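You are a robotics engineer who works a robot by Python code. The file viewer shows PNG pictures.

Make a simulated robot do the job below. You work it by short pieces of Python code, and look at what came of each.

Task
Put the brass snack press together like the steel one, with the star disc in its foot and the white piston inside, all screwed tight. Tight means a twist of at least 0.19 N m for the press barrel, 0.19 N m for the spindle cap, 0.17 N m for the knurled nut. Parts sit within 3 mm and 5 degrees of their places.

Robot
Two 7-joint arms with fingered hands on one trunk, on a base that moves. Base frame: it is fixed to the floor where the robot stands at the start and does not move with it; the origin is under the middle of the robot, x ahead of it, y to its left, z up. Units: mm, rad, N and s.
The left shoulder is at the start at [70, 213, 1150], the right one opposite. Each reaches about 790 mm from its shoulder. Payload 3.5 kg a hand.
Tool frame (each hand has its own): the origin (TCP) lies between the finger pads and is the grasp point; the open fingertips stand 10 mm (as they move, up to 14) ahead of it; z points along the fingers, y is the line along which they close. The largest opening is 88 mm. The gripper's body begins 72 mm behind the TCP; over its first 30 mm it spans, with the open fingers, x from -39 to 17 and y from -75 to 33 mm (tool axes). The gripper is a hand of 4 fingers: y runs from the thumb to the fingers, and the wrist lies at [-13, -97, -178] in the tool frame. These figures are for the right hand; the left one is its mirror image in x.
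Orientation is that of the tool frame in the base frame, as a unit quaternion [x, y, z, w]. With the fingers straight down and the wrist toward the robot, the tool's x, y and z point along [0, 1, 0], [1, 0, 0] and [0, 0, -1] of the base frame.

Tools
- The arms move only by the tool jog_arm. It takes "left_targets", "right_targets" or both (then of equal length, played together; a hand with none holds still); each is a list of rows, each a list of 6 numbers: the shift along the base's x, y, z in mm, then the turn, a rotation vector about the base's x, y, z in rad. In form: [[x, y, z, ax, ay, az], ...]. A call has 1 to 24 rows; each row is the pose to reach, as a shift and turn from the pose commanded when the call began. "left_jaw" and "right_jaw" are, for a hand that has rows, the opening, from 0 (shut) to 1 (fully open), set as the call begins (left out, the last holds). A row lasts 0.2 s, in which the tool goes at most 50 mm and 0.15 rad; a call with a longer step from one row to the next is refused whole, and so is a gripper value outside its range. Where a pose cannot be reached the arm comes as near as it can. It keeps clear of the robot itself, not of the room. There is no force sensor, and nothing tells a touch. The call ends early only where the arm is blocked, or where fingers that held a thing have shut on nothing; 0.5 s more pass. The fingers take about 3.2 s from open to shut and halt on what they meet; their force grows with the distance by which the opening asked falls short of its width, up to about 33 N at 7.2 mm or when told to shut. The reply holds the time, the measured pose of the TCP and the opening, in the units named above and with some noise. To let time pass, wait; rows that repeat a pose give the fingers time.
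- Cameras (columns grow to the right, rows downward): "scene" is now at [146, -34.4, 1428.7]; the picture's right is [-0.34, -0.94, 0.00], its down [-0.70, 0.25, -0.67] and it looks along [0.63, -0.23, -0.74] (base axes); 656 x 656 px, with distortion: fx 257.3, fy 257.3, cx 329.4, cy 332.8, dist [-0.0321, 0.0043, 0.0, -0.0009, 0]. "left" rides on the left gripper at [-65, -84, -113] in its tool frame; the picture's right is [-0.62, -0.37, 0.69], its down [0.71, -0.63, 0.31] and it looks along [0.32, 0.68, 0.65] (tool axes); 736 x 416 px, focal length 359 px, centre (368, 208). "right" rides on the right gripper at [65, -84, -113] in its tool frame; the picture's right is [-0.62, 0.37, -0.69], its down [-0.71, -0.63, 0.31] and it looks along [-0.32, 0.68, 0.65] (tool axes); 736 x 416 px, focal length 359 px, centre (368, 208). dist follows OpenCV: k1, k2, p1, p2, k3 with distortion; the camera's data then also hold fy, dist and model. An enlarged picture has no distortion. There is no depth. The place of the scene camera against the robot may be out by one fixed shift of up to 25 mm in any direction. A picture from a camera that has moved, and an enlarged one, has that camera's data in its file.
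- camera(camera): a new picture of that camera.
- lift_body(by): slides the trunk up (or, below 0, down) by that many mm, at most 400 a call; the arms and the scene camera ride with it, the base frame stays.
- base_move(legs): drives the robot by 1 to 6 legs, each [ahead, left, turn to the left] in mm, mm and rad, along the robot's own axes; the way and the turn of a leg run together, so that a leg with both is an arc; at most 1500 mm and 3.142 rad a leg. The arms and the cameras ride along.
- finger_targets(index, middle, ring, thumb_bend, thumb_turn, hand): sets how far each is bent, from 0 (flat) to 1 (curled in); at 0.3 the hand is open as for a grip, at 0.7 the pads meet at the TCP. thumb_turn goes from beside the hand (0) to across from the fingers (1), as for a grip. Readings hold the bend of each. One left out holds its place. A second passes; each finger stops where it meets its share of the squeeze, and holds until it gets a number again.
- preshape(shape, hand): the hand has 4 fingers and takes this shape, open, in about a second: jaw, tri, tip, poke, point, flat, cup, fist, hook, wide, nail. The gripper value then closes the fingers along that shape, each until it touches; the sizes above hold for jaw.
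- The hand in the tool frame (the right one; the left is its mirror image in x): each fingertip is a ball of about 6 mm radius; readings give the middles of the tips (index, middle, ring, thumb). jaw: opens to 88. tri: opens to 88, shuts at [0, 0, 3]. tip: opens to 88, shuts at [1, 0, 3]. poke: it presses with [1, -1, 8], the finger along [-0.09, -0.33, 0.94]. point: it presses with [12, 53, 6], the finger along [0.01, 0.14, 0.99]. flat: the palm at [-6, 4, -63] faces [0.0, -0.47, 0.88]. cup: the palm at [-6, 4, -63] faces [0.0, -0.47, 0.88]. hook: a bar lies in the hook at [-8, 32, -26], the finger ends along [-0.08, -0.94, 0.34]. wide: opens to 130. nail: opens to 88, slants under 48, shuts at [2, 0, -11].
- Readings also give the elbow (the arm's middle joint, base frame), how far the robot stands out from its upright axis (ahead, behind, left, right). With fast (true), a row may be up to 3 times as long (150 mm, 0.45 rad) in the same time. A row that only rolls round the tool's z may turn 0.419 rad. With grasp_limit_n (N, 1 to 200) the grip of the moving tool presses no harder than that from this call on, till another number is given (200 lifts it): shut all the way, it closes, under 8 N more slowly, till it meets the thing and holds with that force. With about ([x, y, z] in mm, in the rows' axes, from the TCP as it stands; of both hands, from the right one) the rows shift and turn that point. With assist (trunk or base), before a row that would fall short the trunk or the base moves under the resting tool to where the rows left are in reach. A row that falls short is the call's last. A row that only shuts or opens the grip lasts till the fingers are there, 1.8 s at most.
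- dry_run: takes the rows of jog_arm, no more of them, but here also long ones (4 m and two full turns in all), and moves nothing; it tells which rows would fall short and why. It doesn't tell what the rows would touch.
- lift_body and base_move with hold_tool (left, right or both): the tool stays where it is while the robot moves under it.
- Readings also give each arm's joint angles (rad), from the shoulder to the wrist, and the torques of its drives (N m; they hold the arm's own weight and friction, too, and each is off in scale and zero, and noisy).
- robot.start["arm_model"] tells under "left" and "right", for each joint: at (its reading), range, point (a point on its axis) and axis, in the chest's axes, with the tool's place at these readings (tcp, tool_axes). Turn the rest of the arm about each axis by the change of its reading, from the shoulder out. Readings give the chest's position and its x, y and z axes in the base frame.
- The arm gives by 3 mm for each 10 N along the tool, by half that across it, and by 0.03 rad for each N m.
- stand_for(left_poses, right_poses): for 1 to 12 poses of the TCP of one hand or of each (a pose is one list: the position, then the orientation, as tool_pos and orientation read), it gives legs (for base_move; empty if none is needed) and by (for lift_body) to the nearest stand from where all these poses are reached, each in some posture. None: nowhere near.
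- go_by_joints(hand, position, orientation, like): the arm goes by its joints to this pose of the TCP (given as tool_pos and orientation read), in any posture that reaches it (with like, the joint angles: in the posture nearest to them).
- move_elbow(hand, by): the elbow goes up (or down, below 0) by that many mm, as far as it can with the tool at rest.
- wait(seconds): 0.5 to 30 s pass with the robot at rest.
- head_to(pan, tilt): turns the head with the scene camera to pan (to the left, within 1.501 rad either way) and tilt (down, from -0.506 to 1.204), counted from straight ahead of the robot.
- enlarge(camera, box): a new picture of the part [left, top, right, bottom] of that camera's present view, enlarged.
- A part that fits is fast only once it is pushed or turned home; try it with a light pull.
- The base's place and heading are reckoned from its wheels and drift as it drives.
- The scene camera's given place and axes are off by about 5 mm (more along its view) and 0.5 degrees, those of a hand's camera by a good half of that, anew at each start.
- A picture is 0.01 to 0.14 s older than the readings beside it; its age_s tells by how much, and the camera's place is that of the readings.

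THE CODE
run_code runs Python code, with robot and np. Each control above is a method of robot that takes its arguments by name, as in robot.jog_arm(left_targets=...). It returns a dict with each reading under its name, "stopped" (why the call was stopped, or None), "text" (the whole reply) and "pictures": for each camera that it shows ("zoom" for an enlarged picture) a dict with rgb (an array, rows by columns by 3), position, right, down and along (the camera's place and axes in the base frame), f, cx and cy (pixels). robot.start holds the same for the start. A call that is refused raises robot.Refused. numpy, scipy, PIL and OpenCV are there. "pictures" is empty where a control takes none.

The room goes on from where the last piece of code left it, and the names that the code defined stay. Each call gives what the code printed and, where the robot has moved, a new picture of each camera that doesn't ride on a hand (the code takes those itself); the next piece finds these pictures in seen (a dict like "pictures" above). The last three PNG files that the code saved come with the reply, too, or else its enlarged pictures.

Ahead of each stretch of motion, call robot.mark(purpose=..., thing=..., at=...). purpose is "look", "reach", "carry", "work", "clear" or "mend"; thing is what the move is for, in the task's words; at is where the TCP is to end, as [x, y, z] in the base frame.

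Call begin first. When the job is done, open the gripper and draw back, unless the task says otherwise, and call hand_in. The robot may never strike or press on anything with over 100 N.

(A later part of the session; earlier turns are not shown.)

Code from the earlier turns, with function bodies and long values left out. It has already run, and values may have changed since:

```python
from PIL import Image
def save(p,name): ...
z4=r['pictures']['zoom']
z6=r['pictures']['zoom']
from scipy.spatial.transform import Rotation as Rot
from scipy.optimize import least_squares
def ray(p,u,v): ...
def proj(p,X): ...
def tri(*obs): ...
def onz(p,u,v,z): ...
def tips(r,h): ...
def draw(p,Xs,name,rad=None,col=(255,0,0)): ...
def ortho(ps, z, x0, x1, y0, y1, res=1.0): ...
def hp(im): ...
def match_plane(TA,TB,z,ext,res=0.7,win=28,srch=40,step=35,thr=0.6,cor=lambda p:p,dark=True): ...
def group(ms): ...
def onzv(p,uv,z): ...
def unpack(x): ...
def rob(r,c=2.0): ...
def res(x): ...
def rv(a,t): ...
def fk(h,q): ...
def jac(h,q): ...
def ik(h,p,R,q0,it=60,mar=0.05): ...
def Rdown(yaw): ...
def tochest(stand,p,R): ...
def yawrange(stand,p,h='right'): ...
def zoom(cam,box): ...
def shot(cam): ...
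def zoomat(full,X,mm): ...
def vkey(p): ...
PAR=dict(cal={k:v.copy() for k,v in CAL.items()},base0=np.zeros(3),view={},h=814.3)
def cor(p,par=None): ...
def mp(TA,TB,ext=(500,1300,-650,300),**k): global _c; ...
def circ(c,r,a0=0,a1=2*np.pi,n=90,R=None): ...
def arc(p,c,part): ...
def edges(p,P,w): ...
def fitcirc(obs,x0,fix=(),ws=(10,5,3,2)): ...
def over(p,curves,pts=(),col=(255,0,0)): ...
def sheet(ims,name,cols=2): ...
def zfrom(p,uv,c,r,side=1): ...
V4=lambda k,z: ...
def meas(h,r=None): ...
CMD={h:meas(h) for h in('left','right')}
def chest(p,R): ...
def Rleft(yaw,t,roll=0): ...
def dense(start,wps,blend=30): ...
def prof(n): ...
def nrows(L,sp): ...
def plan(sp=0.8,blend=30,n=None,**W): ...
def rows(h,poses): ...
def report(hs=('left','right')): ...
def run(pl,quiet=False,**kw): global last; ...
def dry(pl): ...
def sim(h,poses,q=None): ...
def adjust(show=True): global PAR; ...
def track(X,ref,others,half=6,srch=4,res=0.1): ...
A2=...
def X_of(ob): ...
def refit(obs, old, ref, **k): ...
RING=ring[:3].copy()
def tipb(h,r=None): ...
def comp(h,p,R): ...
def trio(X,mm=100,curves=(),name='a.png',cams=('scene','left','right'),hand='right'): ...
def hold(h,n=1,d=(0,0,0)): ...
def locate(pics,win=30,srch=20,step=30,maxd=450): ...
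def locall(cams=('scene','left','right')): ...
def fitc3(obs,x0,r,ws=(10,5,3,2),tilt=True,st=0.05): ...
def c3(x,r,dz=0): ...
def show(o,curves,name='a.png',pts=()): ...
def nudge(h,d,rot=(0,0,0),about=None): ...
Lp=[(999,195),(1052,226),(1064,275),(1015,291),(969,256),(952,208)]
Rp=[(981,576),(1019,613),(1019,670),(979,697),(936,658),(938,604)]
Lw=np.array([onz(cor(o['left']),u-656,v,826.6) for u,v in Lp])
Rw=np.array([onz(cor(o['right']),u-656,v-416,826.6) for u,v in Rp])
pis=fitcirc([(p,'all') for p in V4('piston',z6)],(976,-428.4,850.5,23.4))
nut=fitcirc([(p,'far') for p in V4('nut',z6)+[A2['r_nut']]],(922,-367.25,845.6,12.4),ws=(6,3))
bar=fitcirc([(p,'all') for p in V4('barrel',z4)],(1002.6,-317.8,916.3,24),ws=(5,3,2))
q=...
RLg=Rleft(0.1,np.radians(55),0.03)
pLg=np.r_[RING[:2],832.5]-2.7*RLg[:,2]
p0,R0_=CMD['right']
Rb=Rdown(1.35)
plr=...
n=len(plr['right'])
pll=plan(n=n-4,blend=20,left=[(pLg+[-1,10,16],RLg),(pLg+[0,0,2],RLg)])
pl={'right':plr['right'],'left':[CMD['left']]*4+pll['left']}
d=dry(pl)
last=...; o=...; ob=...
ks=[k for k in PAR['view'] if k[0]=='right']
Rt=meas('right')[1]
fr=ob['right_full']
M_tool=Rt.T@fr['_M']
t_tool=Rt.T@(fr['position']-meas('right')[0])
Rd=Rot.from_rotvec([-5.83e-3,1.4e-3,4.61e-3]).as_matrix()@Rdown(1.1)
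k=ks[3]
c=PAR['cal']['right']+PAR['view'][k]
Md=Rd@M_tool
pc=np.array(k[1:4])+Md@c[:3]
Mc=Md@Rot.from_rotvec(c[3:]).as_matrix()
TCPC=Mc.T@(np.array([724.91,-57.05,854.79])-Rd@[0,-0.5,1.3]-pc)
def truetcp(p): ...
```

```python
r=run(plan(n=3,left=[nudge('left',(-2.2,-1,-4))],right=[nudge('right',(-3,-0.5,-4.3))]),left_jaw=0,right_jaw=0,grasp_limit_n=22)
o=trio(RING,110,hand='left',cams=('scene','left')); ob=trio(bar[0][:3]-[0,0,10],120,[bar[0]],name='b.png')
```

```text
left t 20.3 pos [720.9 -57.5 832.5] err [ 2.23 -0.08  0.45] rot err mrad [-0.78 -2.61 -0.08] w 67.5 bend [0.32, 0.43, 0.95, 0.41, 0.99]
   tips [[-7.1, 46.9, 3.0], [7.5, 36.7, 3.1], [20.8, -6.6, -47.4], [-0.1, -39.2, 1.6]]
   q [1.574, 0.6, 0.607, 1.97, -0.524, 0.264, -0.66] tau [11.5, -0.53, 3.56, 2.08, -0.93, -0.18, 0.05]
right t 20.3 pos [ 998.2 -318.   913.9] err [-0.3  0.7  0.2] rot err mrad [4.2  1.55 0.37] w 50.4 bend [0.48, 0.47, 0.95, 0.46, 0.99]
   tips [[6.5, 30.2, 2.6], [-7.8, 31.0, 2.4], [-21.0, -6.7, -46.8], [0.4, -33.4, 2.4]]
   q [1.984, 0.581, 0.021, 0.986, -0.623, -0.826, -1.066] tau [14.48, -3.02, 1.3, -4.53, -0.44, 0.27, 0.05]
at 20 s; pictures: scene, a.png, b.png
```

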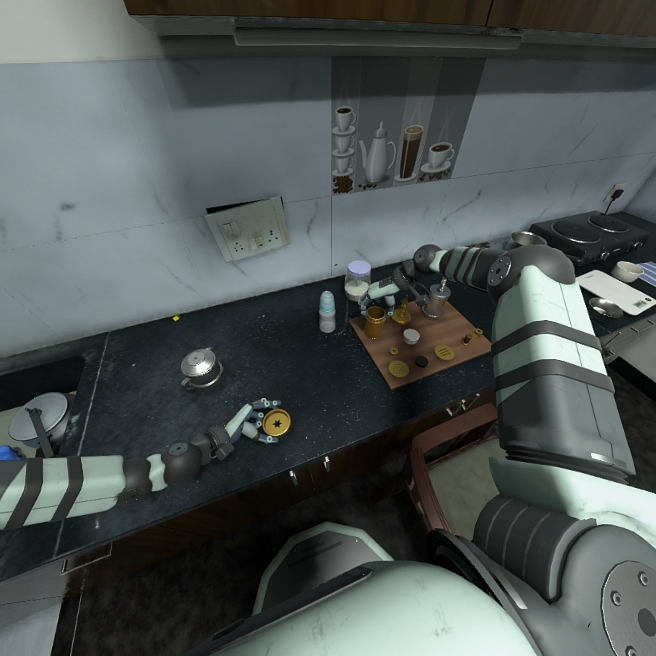

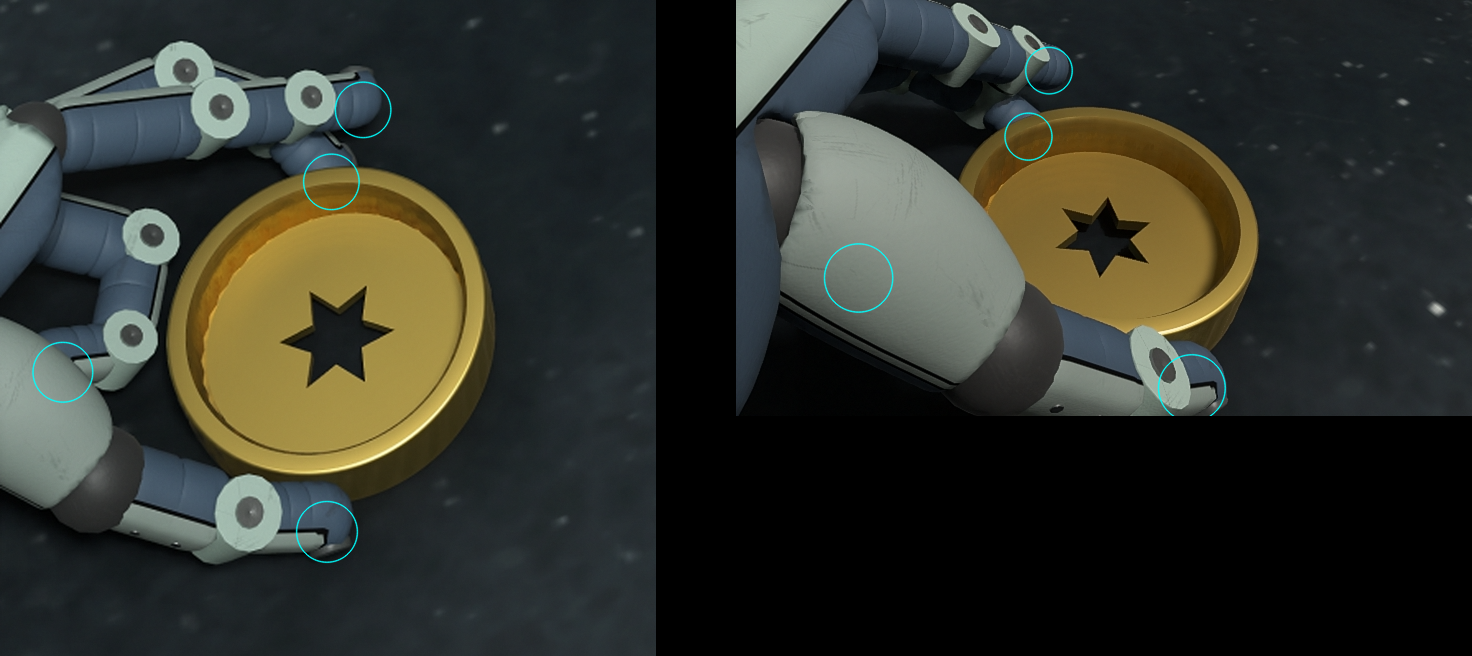

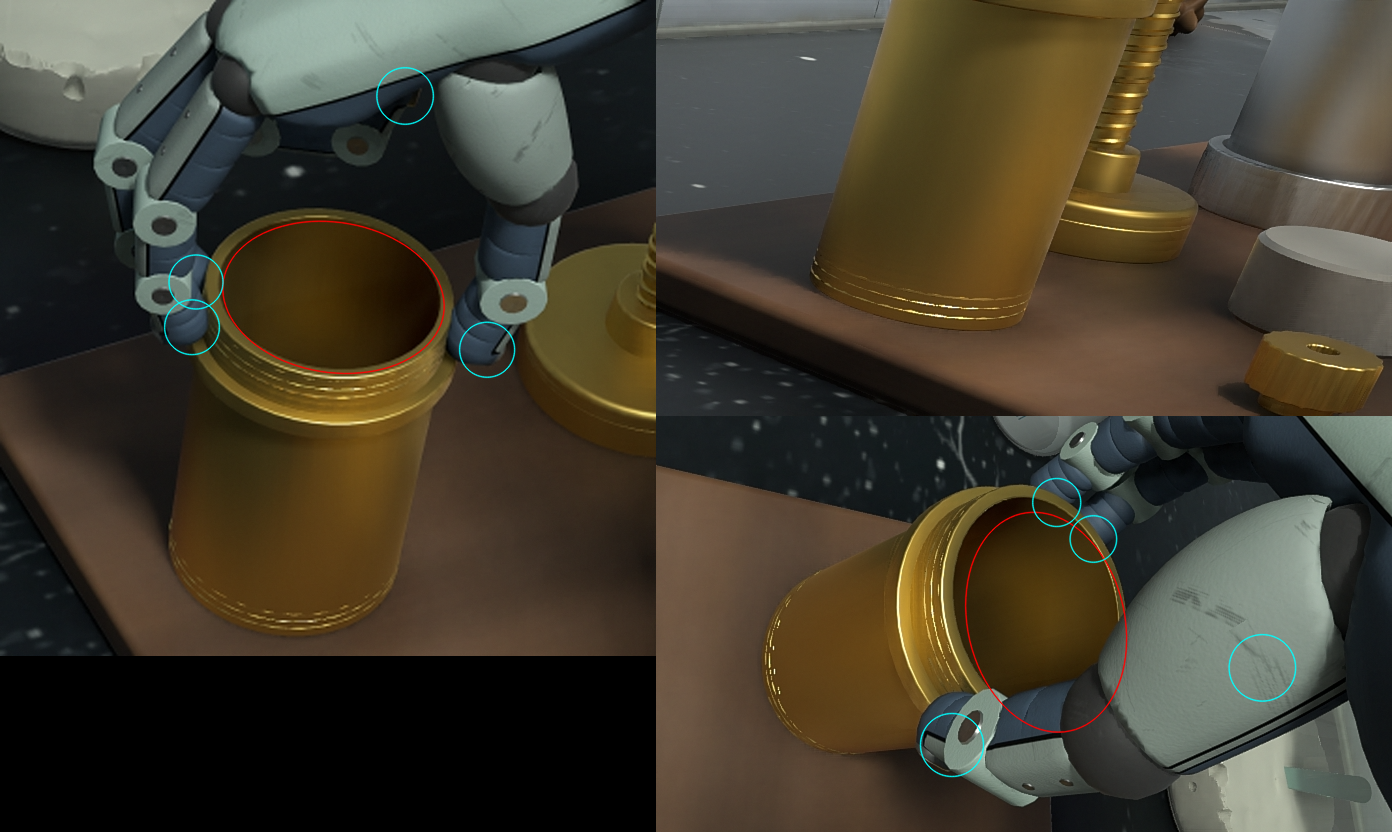

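```python
p0,R0_=CMD['right']; Y=np.radians(195)
pl=plan(sp=0.9,blend=40,right=[(p0+[0,0,40],R0_),((726,-70,958),Rdown(Y-0.05)),((718,-60.5,926),Rdown(Y))])
print(len(pl['right'])); d=dry(pl)
if 'every row is in reach' in d['text']:
    robot.mark(purpose='carry',thing='press barrel',at=[718,-60.5,912])
    r=run(pl); o=trio(RING+[0,0,40],150,hand=None); locall()
```

```text
19
every row is in reach
right fingertips at the last pose, as now bent (base frame): [[691.0, -75.0, 924.0], [687.0, -61.0, 924.0], [719.0, -38.0, 973.0], [750.0, -52.0, 925.0]]
right t 25.4 pos [718.5 -61.4 927. ] err [ 0.5 -0.9  1. ] rot err mrad [-0.37  2.8  -0.81] w 41.9 bend [0.49, 0.48, 1.0, 0.55, 0.99]
   tips [[7.4, 29.2, 2.8], [-7.8, 31.0, 2.4], [-20.6, -3.5, -55.1], [1.3, -29.2, 1.5]]
   q [2.047, -0.291, 0.105, 1.182, -1.168, -1.293, -1.702] tau [15.45, 3.23, 0.39, -4.05, -0.71, -0.2, 0.09]
scene 333 corr [ 0.44  0.88 -0.65  0.1   0.27  0.48] world [-1.1  -0.42 -0.1 ] med 0.018091555469439774
left 67 corr [-0.33 -1.2   0.1  -0.89  1.49 -0.56] world [0.91 0.16 0.84] med 0.024700355378942784
right 12 corr [ 0.85  3.58 -2.1  -2.45 -0.48 -1.4 ] world [2.65 3.18 0.87] med 0.029925469049388618
at 25 s; pictures: scene, a.png
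```

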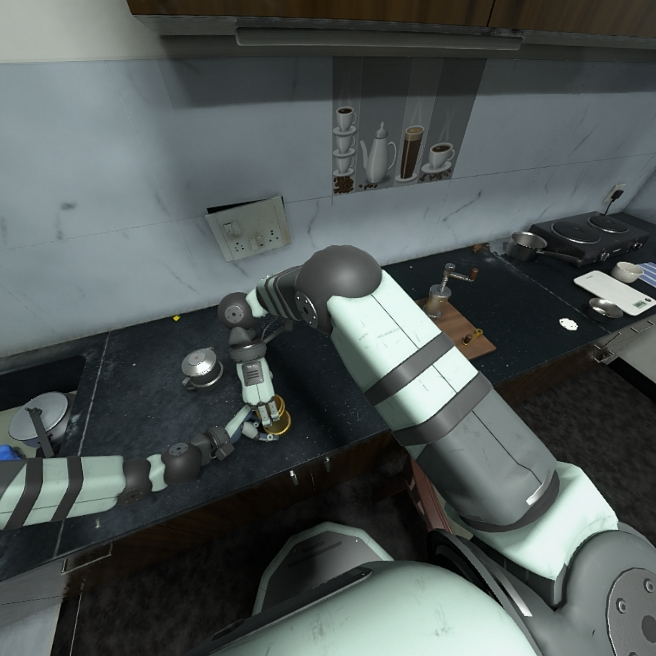

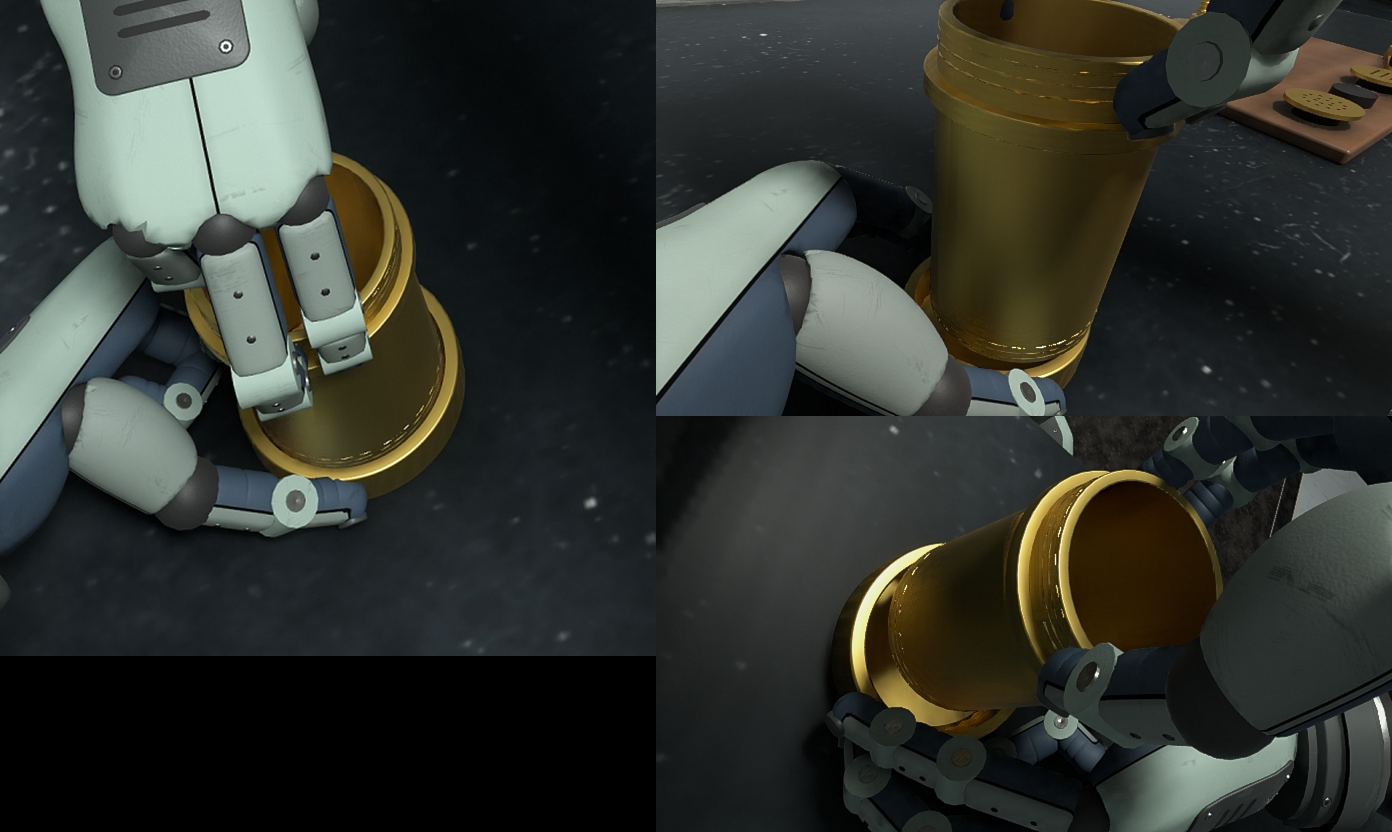

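```python
def feat(x,p,ft,n=60):
    R=Rot.from_rotvec([x[3],x[4],0]).as_matrix(); c=R.T@(p['position']-x[:3]); a=np.arctan2(c[1],c[0])
    if ft[0]=='c':
        _,z,r,pt=ft; a0,a1={'all':(0,2*np.pi),'near':(-1.35,1.35),'far':(np.pi-1.5,np.pi+1.5)}.get(pt,pt); P=circ([0,0,z],r,a+a0,a+a1,n)
    else:
        _,z0,z1,r,sd=ft; b=a+sd*np.arccos(r/np.hypot(c[0],c[1])); P=np.c_[np.full(n,r*np.cos(b)),np.full(n,r*np.sin(b)),np.linspace(z0,z1,n)]
    return x[:3]+P@R.T
def fitbody(obs,x0,ws=(12,6,3,2),st=0.05,fixz=False):
    x=np.r_[x0,np.zeros(5-len(x0))].astype(float); z0=x[2]; obs=[(cor(p),ft) for p,ft in obs]
    for w in ws:
        D=[(p,ft)+edges(p,feat(x,p,ft),w) for p,ft in obs]
        f=lambda y: np.concatenate([((proj(p,feat(y,p,ft))-E)*n).sum(1)[ok] for p,ft,E,n,ok in D])
        c=max(w/5,0.5)
        def g(y): e=f(y); return np.r_[np.sign(e)*c*np.sqrt(np.log1p((e/c)**2)),y[3:]/st,(y[2]-z0)*(100 if fixz else 0)]
        x=least_squares(g,x,x_scale=[1,1,1,.03,.03]).x
    print('  fit',x[:3],'tilt deg',np.degrees(x[3:]),'med',round(float(np.median(np.abs(f(x)))),2)); return x
def showfit(o,fits,name='a.png',extra=()):
    ims=[over(o[c],[feat(x,cor(p),ft) for obs,x in fits for p,ft in obs if p is o[c]]+list(extra)) for c in ('scene','left','right')]
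    im=np.zeros((832,656+736,3),np.uint8); im[:656,:656]=ims[0]; im[:416,656:]=ims[1]; im[416:,656:]=ims[2]; Image.fromarray(im).save(name)
def barobs(o): return [(o[c],ft) for c in('left','right') for ft in (('c',84,24,'all'),('s',10,62,26.95,1),('s',10,62,26.95,-1))]+[(o['scene'],('c',84,24,'all')),(o['scene'],('s',10,62,26.95,1))]
def ringobs(o): return [(o['scene'],('c',0,32.25,(1.3,2.4))),(o['scene'],('c',-16,32.6,(0.3,1.4))),(o['right'],('c',-16,32.6,'near')),(o['right'],('c',0,28.65,'near')),(o['scene'],('c',0,28.65,'near')),(o['left'],('c',0,32.25,(-2.2,-1.4)))]
xb=fitbody(barobs(o),(721.5,-59,844)); xr=fitbody(ringobs(o),RING,ws=(5,3,2),st=0.001,fixz=True)
showfit(o,[(barobs(o),xb),(ringobs(o),xr)]); print('true tcp',truetcp(o['right']))
```

```text
fit [720.05 -59.46 844.8 ] tilt deg [-1.4  -0.76] med 0.6
  fit [721.18 -59.39 836.6 ] tilt deg [ 0.01 -0.02] med 0.61
true tcp [719.13 -57.88 927.68]
at 25 s; pictures: a.png
```

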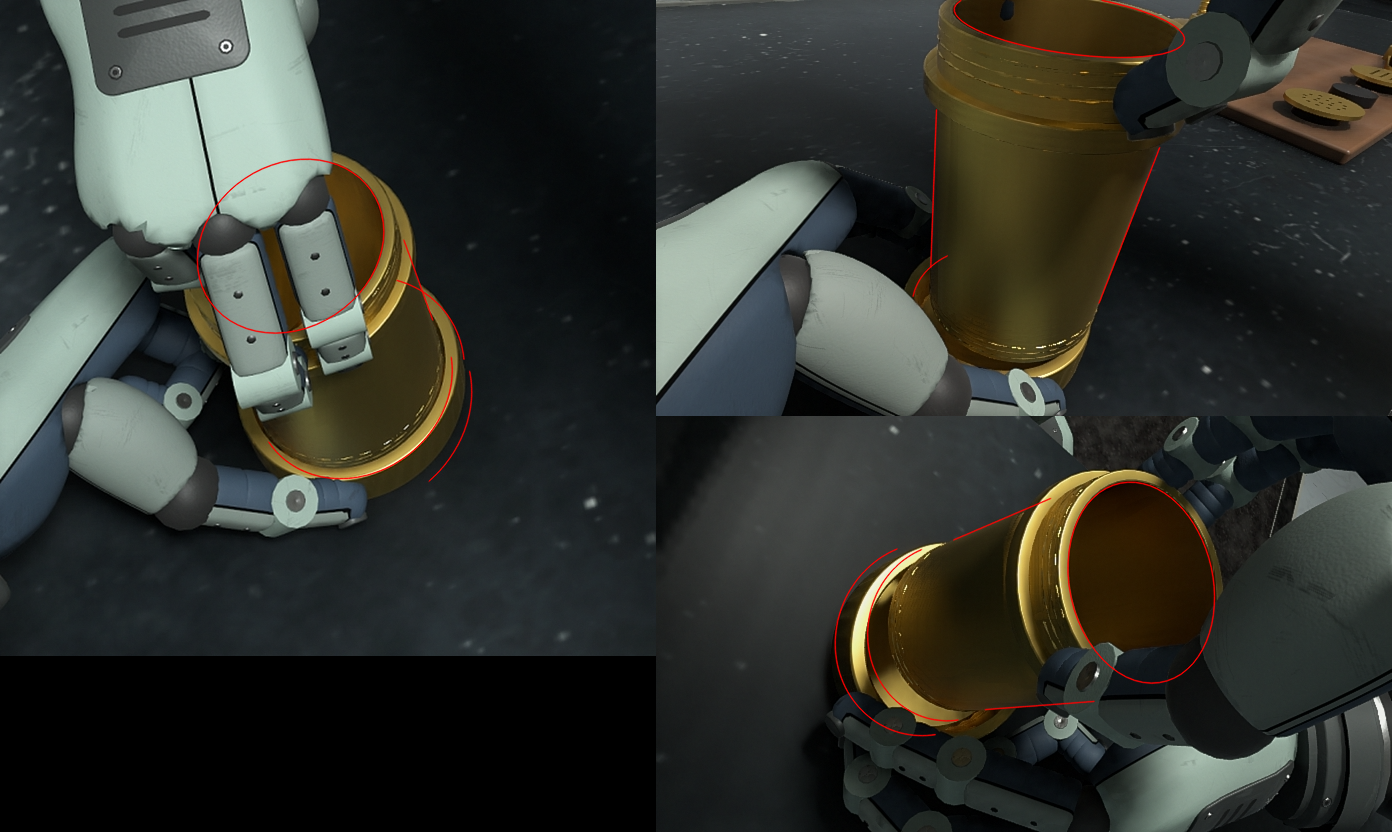

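```python
o2=trio(RING,90,hand=None)
xr=fitbody(ringobs(o2),(721.3,-57.5,836.6),ws=(8,5,3,2),st=0.001,fixz=True)
showfit(o2,[(ringobs(o2),xr)],extra=[c3(xb,26.95)])
```

```text
fit [724.   -57.09 836.6 ] tilt deg [ 0.   -0.05] med 0.47
at 25 s; pictures: a.png
```

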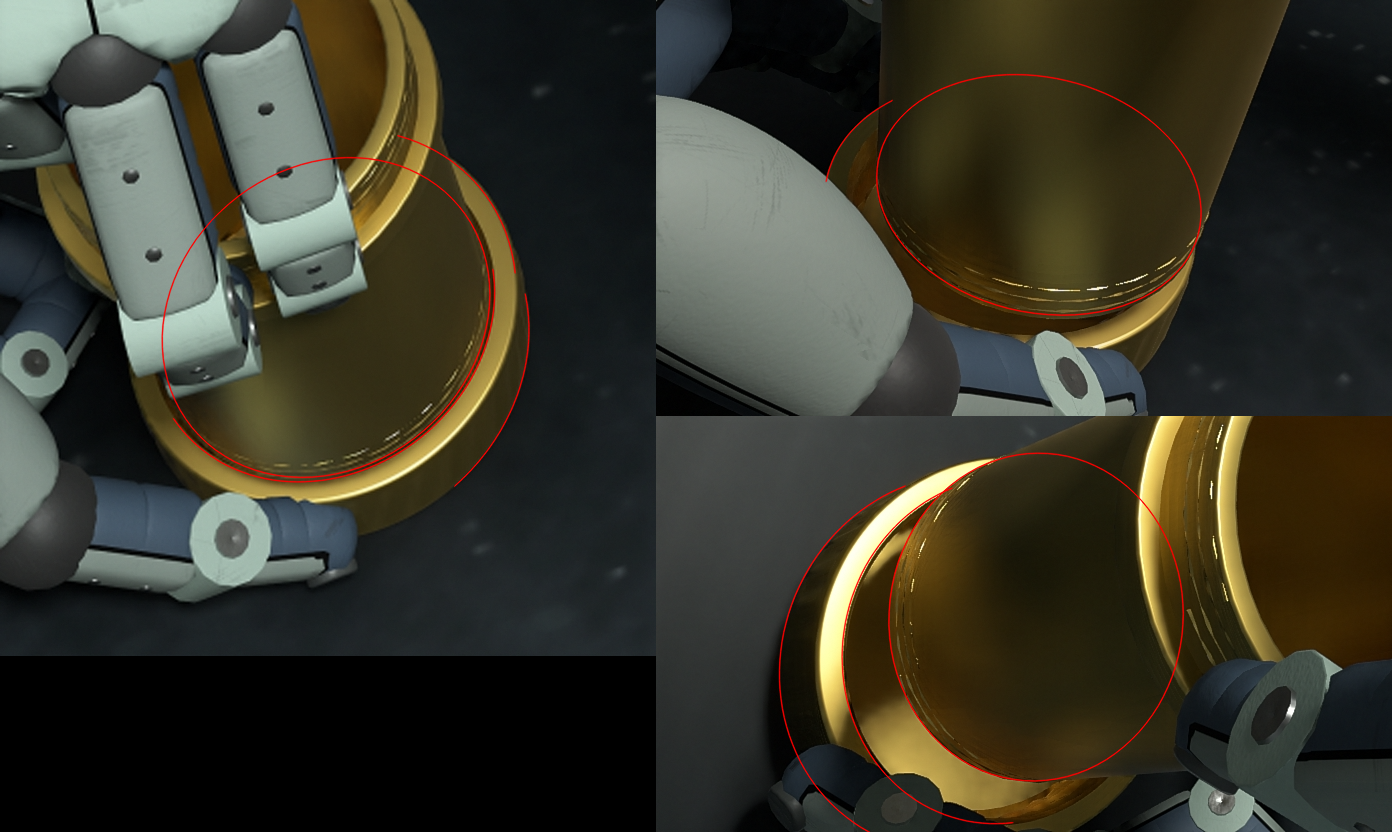

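```python
report(['left'])
tgt=nudge('right',(xr[0]-xb[0],xr[1]-xb[1],-6.3),(-xb[3],-xb[4],0),about=CMD['right'][0]+(xb[:3]-truetcp(o['right'])))
r=run(plan(n=3,right=[tgt]),grasp_limit_n=15)
report(['left'])
o=trio(RING+[0,0,40],150,hand=None); o2=trio(RING,90,hand=None); locall()
xb=fitbody(barobs(o),(724,-57.1,838.5)); xr=fitbody(ringobs(o2),xr,ws=(8,5,3,2),st=0.001,fixz=True)
showfit(o,[(barobs(o),xb)],'b.png'); showfit(o2,[(ringobs(o2),xr)],extra=[c3(xb,26.95)]); print('true tcp',truetcp(o['right']))
```

```text
left t 25.4 pos [719.6 -56.7 833.1] err [0.93 0.72 1.05] rot err mrad [-0.87 -1.31  2.43] w 58.1 bend [0.39, 0.42, 1.0, 0.49, 0.99]
   tips [[-7.2, 37.9, 5.0], [5.7, 37.4, 2.9], [20.9, -2.7, -55.1], [-0.6, -32.5, 2.8]]
   q [1.574, 0.6, 0.607, 1.97, -0.524, 0.264, -0.658] tau [12.14, 0.72, 3.65, 1.95, -1.16, 0.08, 0.03]
right t 26.5 pos [724.2 -60.  920.3] err [1.15 0.15 0.58] rot err mrad [-4.66 -0.65 -0.79] w 44.3 bend [0.49, 0.48, 1.0, 0.5, 1.0]
   tips [[6.9, 29.6, 4.2], [-7.9, 30.4, 3.9], [-20.6, -3.5, -55.1], [-0.7, -30.7, 3.4]]
   q [2.019, -0.278, 0.098, 1.157, -1.169, -1.288, -1.723] tau [14.9, 3.24, 0.3, -4.37, -0.57, -0.13, 0.08]
left t 26.5 pos [719.7 -56.8 833.2] err [1.03 0.62 1.15] rot err mrad [-0.87 -1.31  2.43] w 58.2 bend [0.39, 0.42, 1.0, 0.49, 0.99]
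   tips [[-7.2, 37.9, 5.0], [5.7, 37.4, 2.9], [20.9, -2.7, -55.1], [-0.6, -32.5, 2.8]]
   q [1.574, 0.6, 0.607, 1.972, -0.522, 0.264, -0.658] tau [12.11, 0.25, 3.94, 1.44, -1.48, -0.07, 0.05]
scene 333 corr [ 0.37  0.77 -0.64 -0.08  0.41  0.44] world [-1.01 -0.36 -0.04] med 0.015240335236891056
left 72 corr [-0.25 -1.27  0.11 -1.2   1.37 -0.75] world [0.94 0.07 0.89] med 0.024481428708513112
right 16 corr [ 0.57  3.72 -3.03 -4.48  0.36 -0.43] world [3.56 3.01 1.26] med 0.03575632670778276
  fit [723.52 -55.6  837.65] tilt deg [0.46 0.29] med 0.52
  fit [724.16 -57.19 836.61] tilt deg [-0.02 -0.03] med 0.51
true tcp [723.99 -57.18 920.9 ]
at 26 s; pictures: scene, b.png, a.png
```

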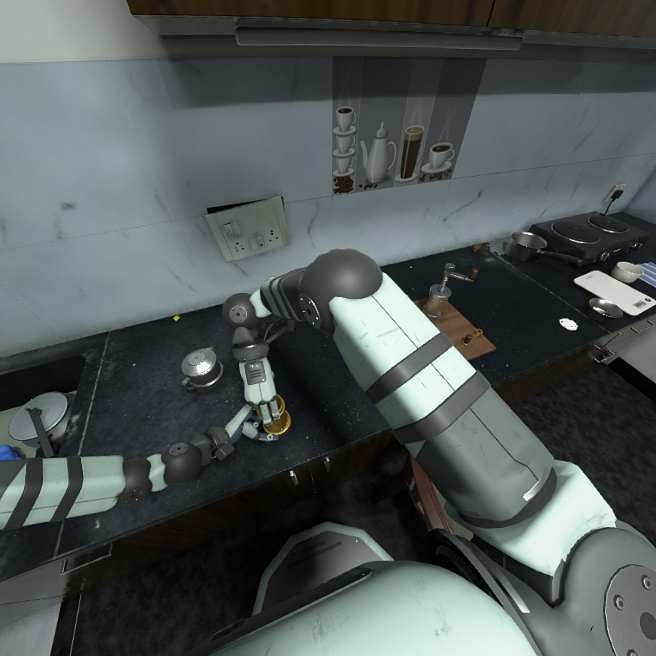

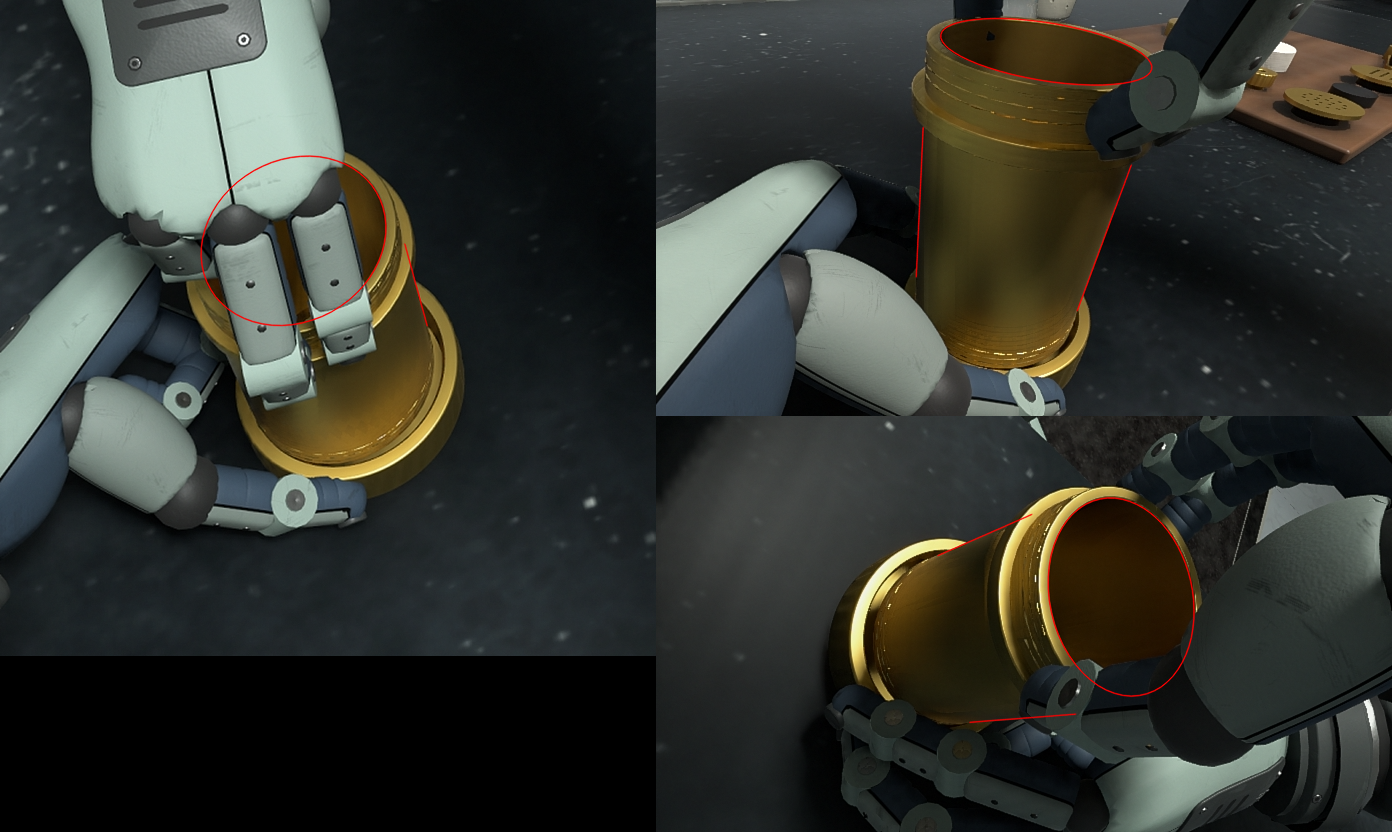

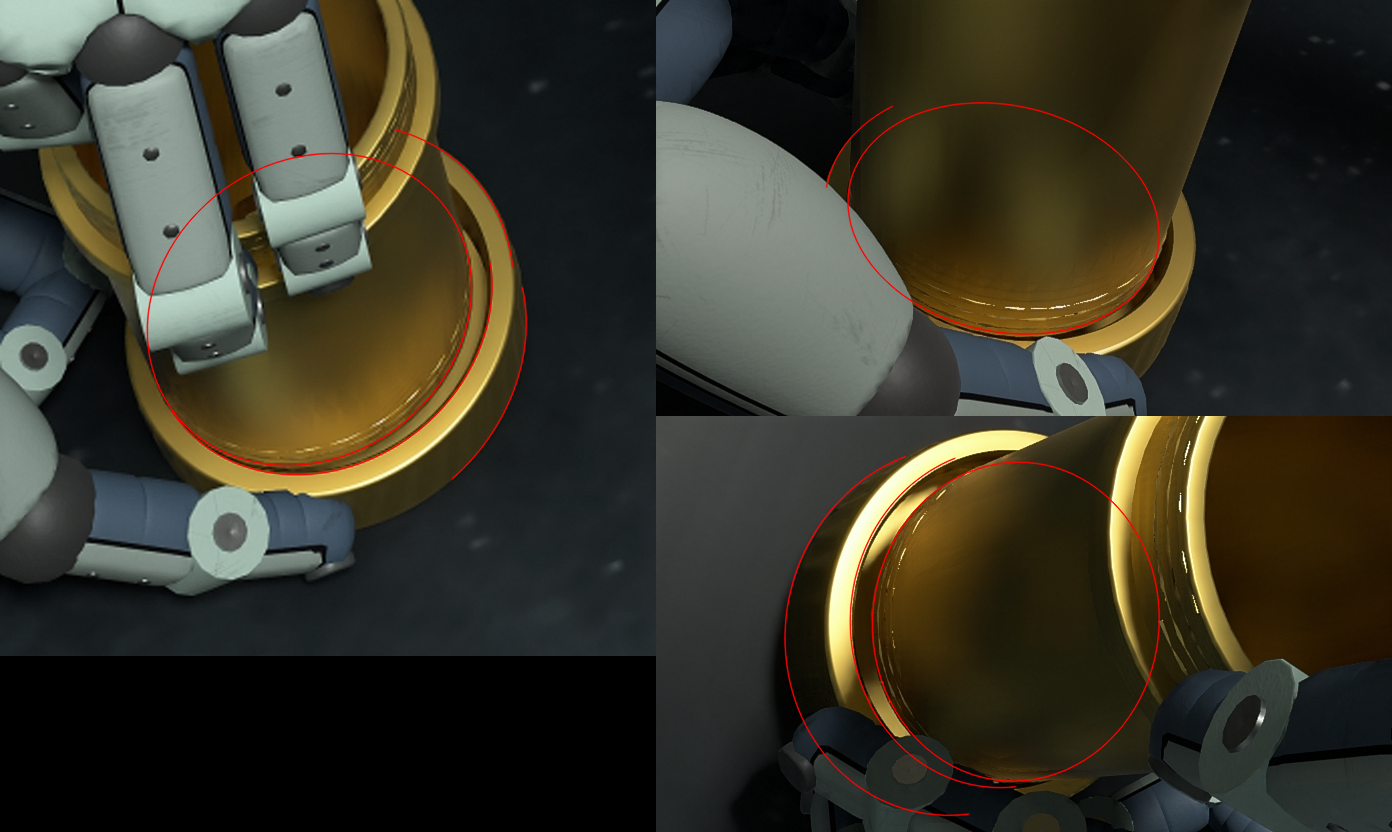

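```python
a=nudge('right',(0.2,-0.9,-0.3),(-xb[3],-xb[4],0))
r=run({'right':[a]+[(a[0]+[0,0,-z],a[1]) for z in (1.5,4.5,7.5,9.2)]})
def checkbar(z):
    global o,o2,xb,xr
    o=trio(RING+[0,0,40],150,hand=None); o2=trio(RING,90,hand=None); locall()
    xb=fitbody(barobs(o),(xr[0],xr[1],z)); xr=fitbody(ringobs(o2),xr,ws=(8,5,3,2),st=0.001,fixz=True)
    showfit(o,[(barobs(o),xb)],'b.png'); showfit(o2,[(ringobs(o2),xr)]); print('true tcp',truetcp(o['right']))
checkbar(830)
```

```text
right t 27.7 pos [724.  -60.7 915. ] err [0.75 0.35 4.78] rot err mrad [ 6.11  4.81 -0.8 ] w 43.9 bend [0.49, 0.48, 1.0, 0.53, 1.0]
   tips [[8.2, 28.2, 2.5], [-6.6, 30.5, 3.6], [-20.6, -3.5, -55.1], [-0.2, -29.8, 1.7]]
   q [2.004, -0.283, 0.086, 1.15, -1.169, -1.278, -1.733] tau [11.87, 1.8, -0.09, -3.81, 0.02, 0.3, -0.07]
scene 322 corr [ 0.3   0.76 -0.6  -0.07  0.47  0.36] world [-0.97 -0.29 -0.06] med 0.017593298998300703
left 63 corr [-0.25 -1.21  0.13 -1.33  1.56 -1.05] world [0.92 0.07 0.83] med 0.021727209037557094
right 16 corr [-0.4   4.23 -2.07 -5.35 -0.24 -1.67] world [ 3.55  3.12 -0.19] med 0.04063889012316845
  fit [724.53 -57.03 832.94] tilt deg [ 0.12 -0.35] med 0.53
  fit [724.36 -57.01 836.61] tilt deg [-0.04  0.02] med 0.28
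true tcp [724.07 -57.97 915.28]
at 28 s; pictures: scene, b.png, a.png
```

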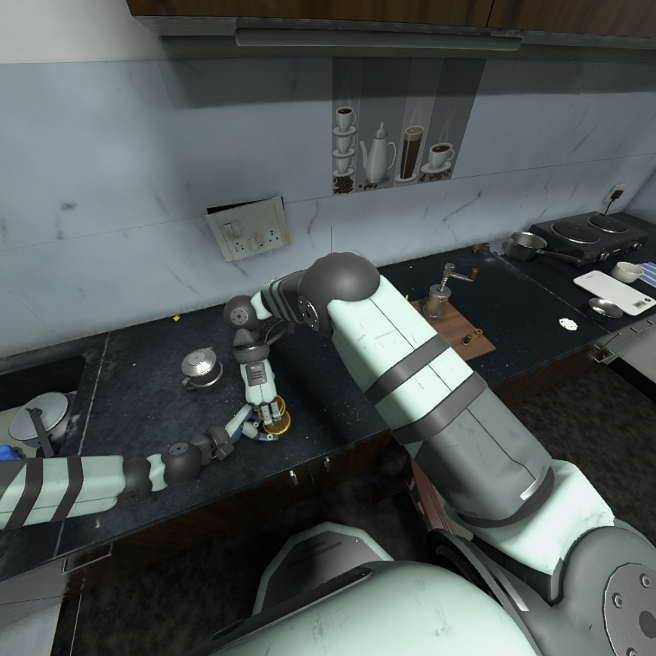

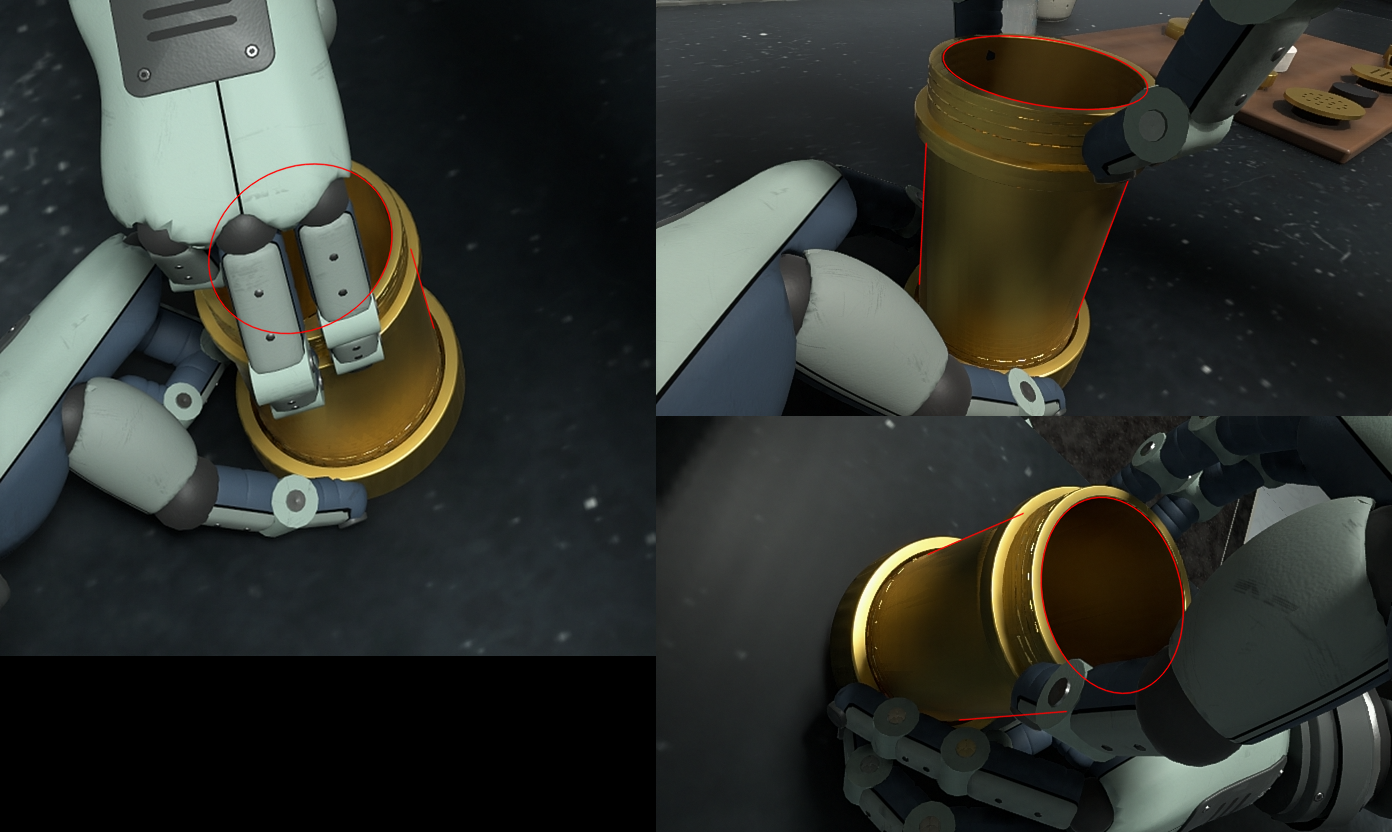

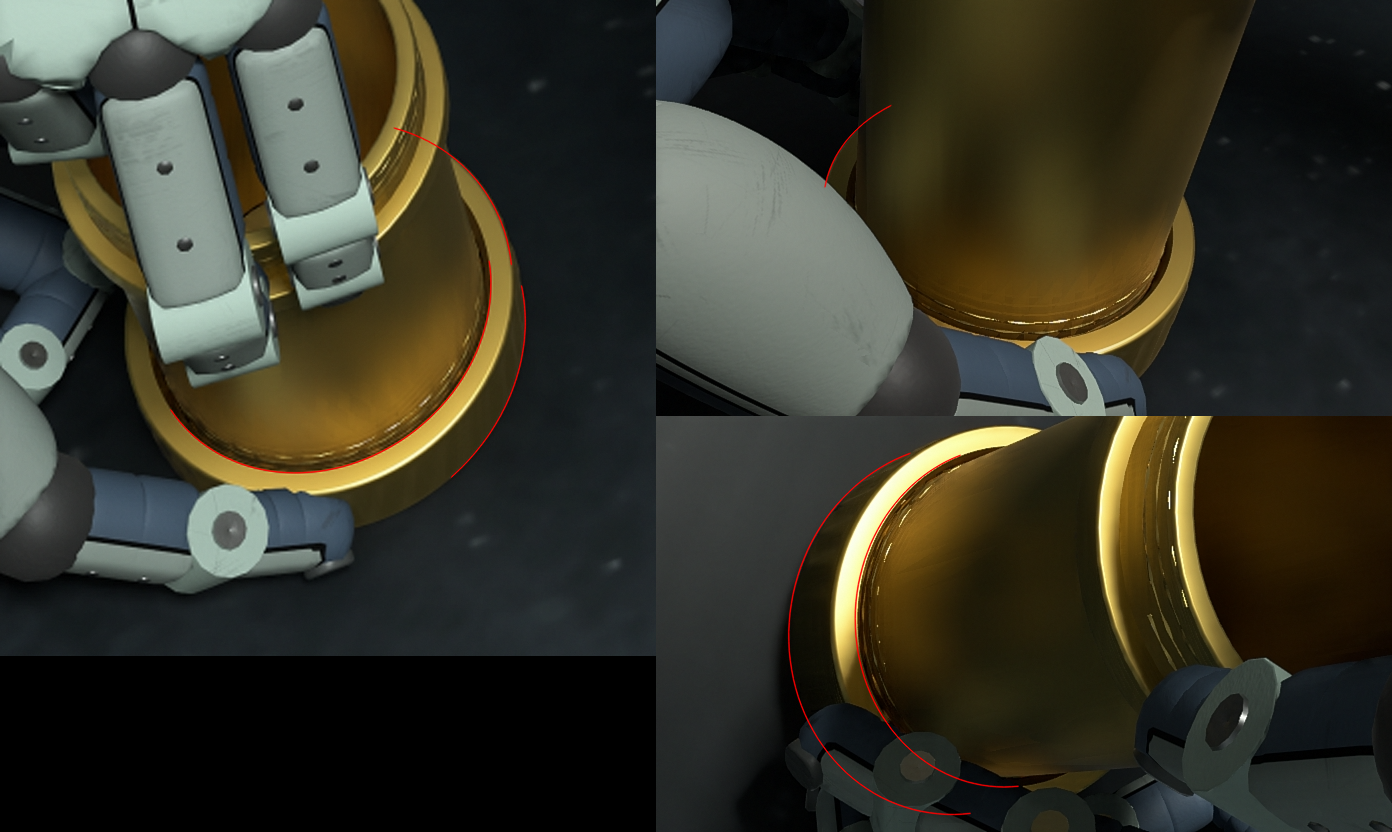

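```python
W0=np.array([2.2,1.7,0]); T0=np.array([-1.68,1.0,0])
def cmdfor(G,R): return np.array(G,float)-W0-R@T0,R
def yawof(R): return np.degrees(np.arctan2(R[1,1],R[0,1]))
def turn(ang,dz,axis,step=0.2,start=None):
    n=nrows(abs(ang),step); p,R=CMD['right'] if start is None else start; a=np.r_[axis[:2],p[2]]
    return [(a+rv([0,0,1],ang*s)@(p-a)+[0,0,dz*s],rv([0,0,1],ang*s)@R) for s in prof(n)]
AX=xr[:3]-W0
pl={'right':turn(-np.radians(180),-1.2,AX,0.22)}; print(len(pl['right'])); d=dry(pl)
if 'every row is in reach' in d['text']:
    robot.mark(purpose='work',thing='press barrel',at=[float(v) for v in pl['right'][-1][0]])
    try: r=run(pl)
    except robot.Refused as e:
        print('refused',e); r=run({'right':turn(-np.radians(180),-1.2,AX,0.148)})
    report(['left']); checkbar(831)
```

```text
17
right hand would fall short: row 17 (row 17: the arm would meet the robot's body; short by 0.0 mm and 2.758 rad; another posture of the arm reaches the last pose; with assist the robot looks for a place from which the rows are in reach)
right fingertips at the last pose, as now bent (base frame): [[748.0, -41.0, 907.0], [752.0, -55.0, 907.0], [723.0, -76.0, 965.0], [693.0, -64.0, 908.0]]
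at 28 s; pictures: scene
```

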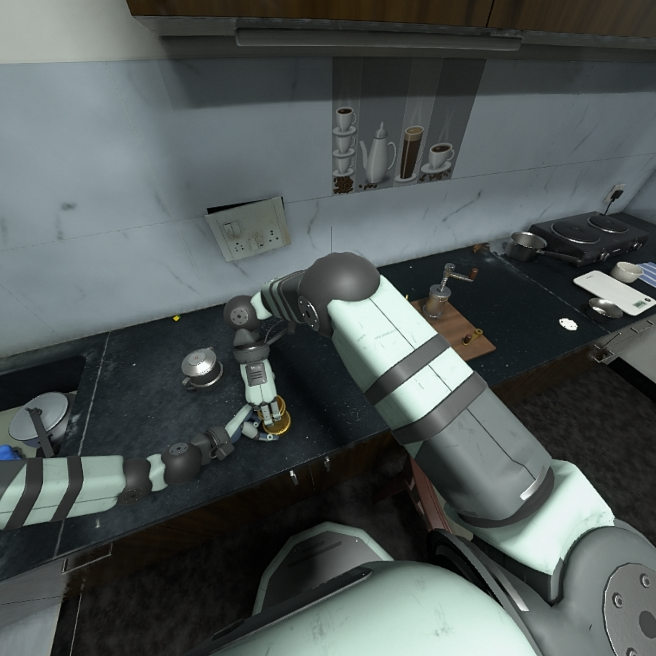

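```python
def rows(h,poses):
    out=[]; prev=np.zeros(3)
    for p,R in poses:
        v=Rot.from_matrix(R@CMD[h][1].T).as_rotvec(); n=np.linalg.norm(v)
        if n>1e-6:
            v2=v-2*np.pi*v/n
            if np.linalg.norm(v2-prev)<np.linalg.norm(v-prev): v=v2
        prev=v; out.append([float(a) for a in np.r_[p-CMD[h][0],v]])
    return out
for a in (170,180,190,200): print(a); dry({'right':turn(-np.radians(a),-1.2,AX,0.22)})
```

```text
170
every row is in reach
right fingertips at the last pose, as now bent (base frame): [[744.0, -37.0, 907.0], [751.0, -50.0, 907.0], [726.0, -76.0, 965.0], [694.0, -69.0, 908.0]]
180
every row is in reach
right fingertips at the last pose, as now bent (base frame): [[748.0, -41.0, 907.0], [752.0, -55.0, 907.0], [723.0, -76.0, 965.0], [693.0, -64.0, 908.0]]
190
every row is in reach
right fingertips at the last pose, as now bent (base frame): [[750.0, -46.0, 907.0], [753.0, -60.0, 907.0], [720.0, -76.0, 965.0], [692.0, -59.0, 908.0]]
200
every row is in reach
right fingertips at the last pose, as now bent (base frame): [[752.0, -51.0, 907.0], [752.0, -66.0, 907.0], [717.0, -75.0, 965.0], [693.0, -53.0, 908.0]]
at 28 s; pictures: scene
```

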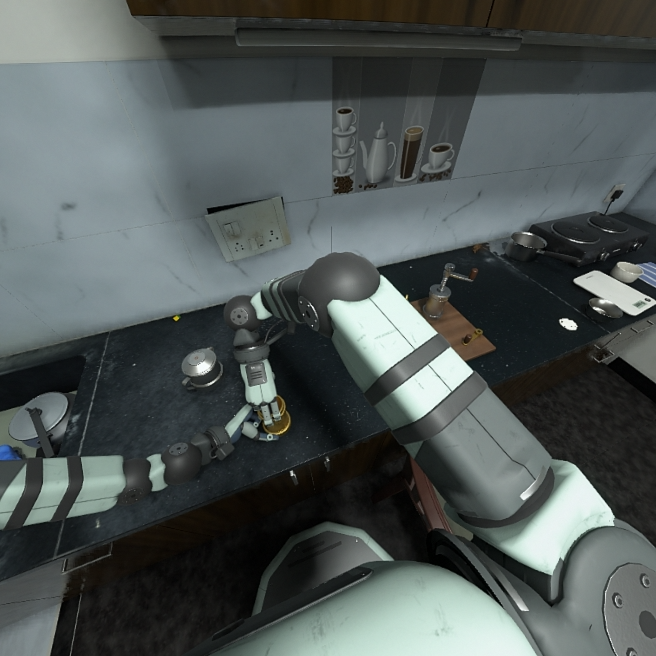

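```python
pl={'right':turn(-np.radians(185),-1.2,AX,0.22)}
robot.mark(purpose='work',thing='press barrel',at=[float(v) for v in pl['right'][-1][0]])
try: r=run(pl)
except robot.Refused as e:
    print('refused',e); r=run({'right':turn(-np.radians(180),-1.2,AX,0.148)})
report(['left']); checkbar(831)
```

```text
right t 31.8 pos [722.3 -56.5 912.9] err [ 1.03 -0.23  3.88] rot err mrad [ 0.91 -3.25 -0.36] w 44.2 bend [0.5, 0.48, 1.0, 0.53, 1.0]
   tips [[8.6, 28.0, 2.6], [-8.6, 29.2, 3.5], [-20.6, -3.5, -55.1], [-0.8, -31.3, 1.5]]
   q [2.346, -0.25, 0.876, 2.1, 0.955, 0.159, 0.782] tau [7.21, 3.67, 1.55, -1.98, 0.06, -0.08, 0.1]
left t 31.8 pos [720.2 -56.4 833.5] err [1.53 1.02 1.45] rot err mrad [-0.69 -5.12  1.23] w 57.7 bend [0.39, 0.42, 1.0, 0.5, 1.0]
   tips [[-7.2, 37.9, 5.0], [6.5, 37.4, 4.3], [20.9, -2.7, -55.1], [-0.6, -32.5, 2.8]]
   q [1.559, 0.613, 0.627, 1.965, -0.51, 0.257, -0.668] tau [10.69, -0.33, 3.29, 1.52, -0.79, 0.02, 0.11]
scene 171 corr [ 0.4   0.86 -0.69  0.05  0.42  0.4 ] world [-1.11 -0.39 -0.06] med 0.018673193051748523
left 73 corr [-1.43 -0.42 -1.26 -0.05 -0.88 -1.89] world [-0.24  1.68  0.96] med 0.032549698808529745
right 80 corr [-0.43 -1.27  0.81 -0.92  2.62  2.38] world [ 1.02  1.1  -0.45] med 0.015175289020171834
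  fit [724.22 -57.15 831.86] tilt deg [-0.09  0.  ] med 0.49
  fit [724.37 -57.08 836.61] tilt deg [0.   0.03] med 0.26
true tcp [724.5  -55.47 913.71]
at 32 s; pictures: scene, b.png, a.png
```

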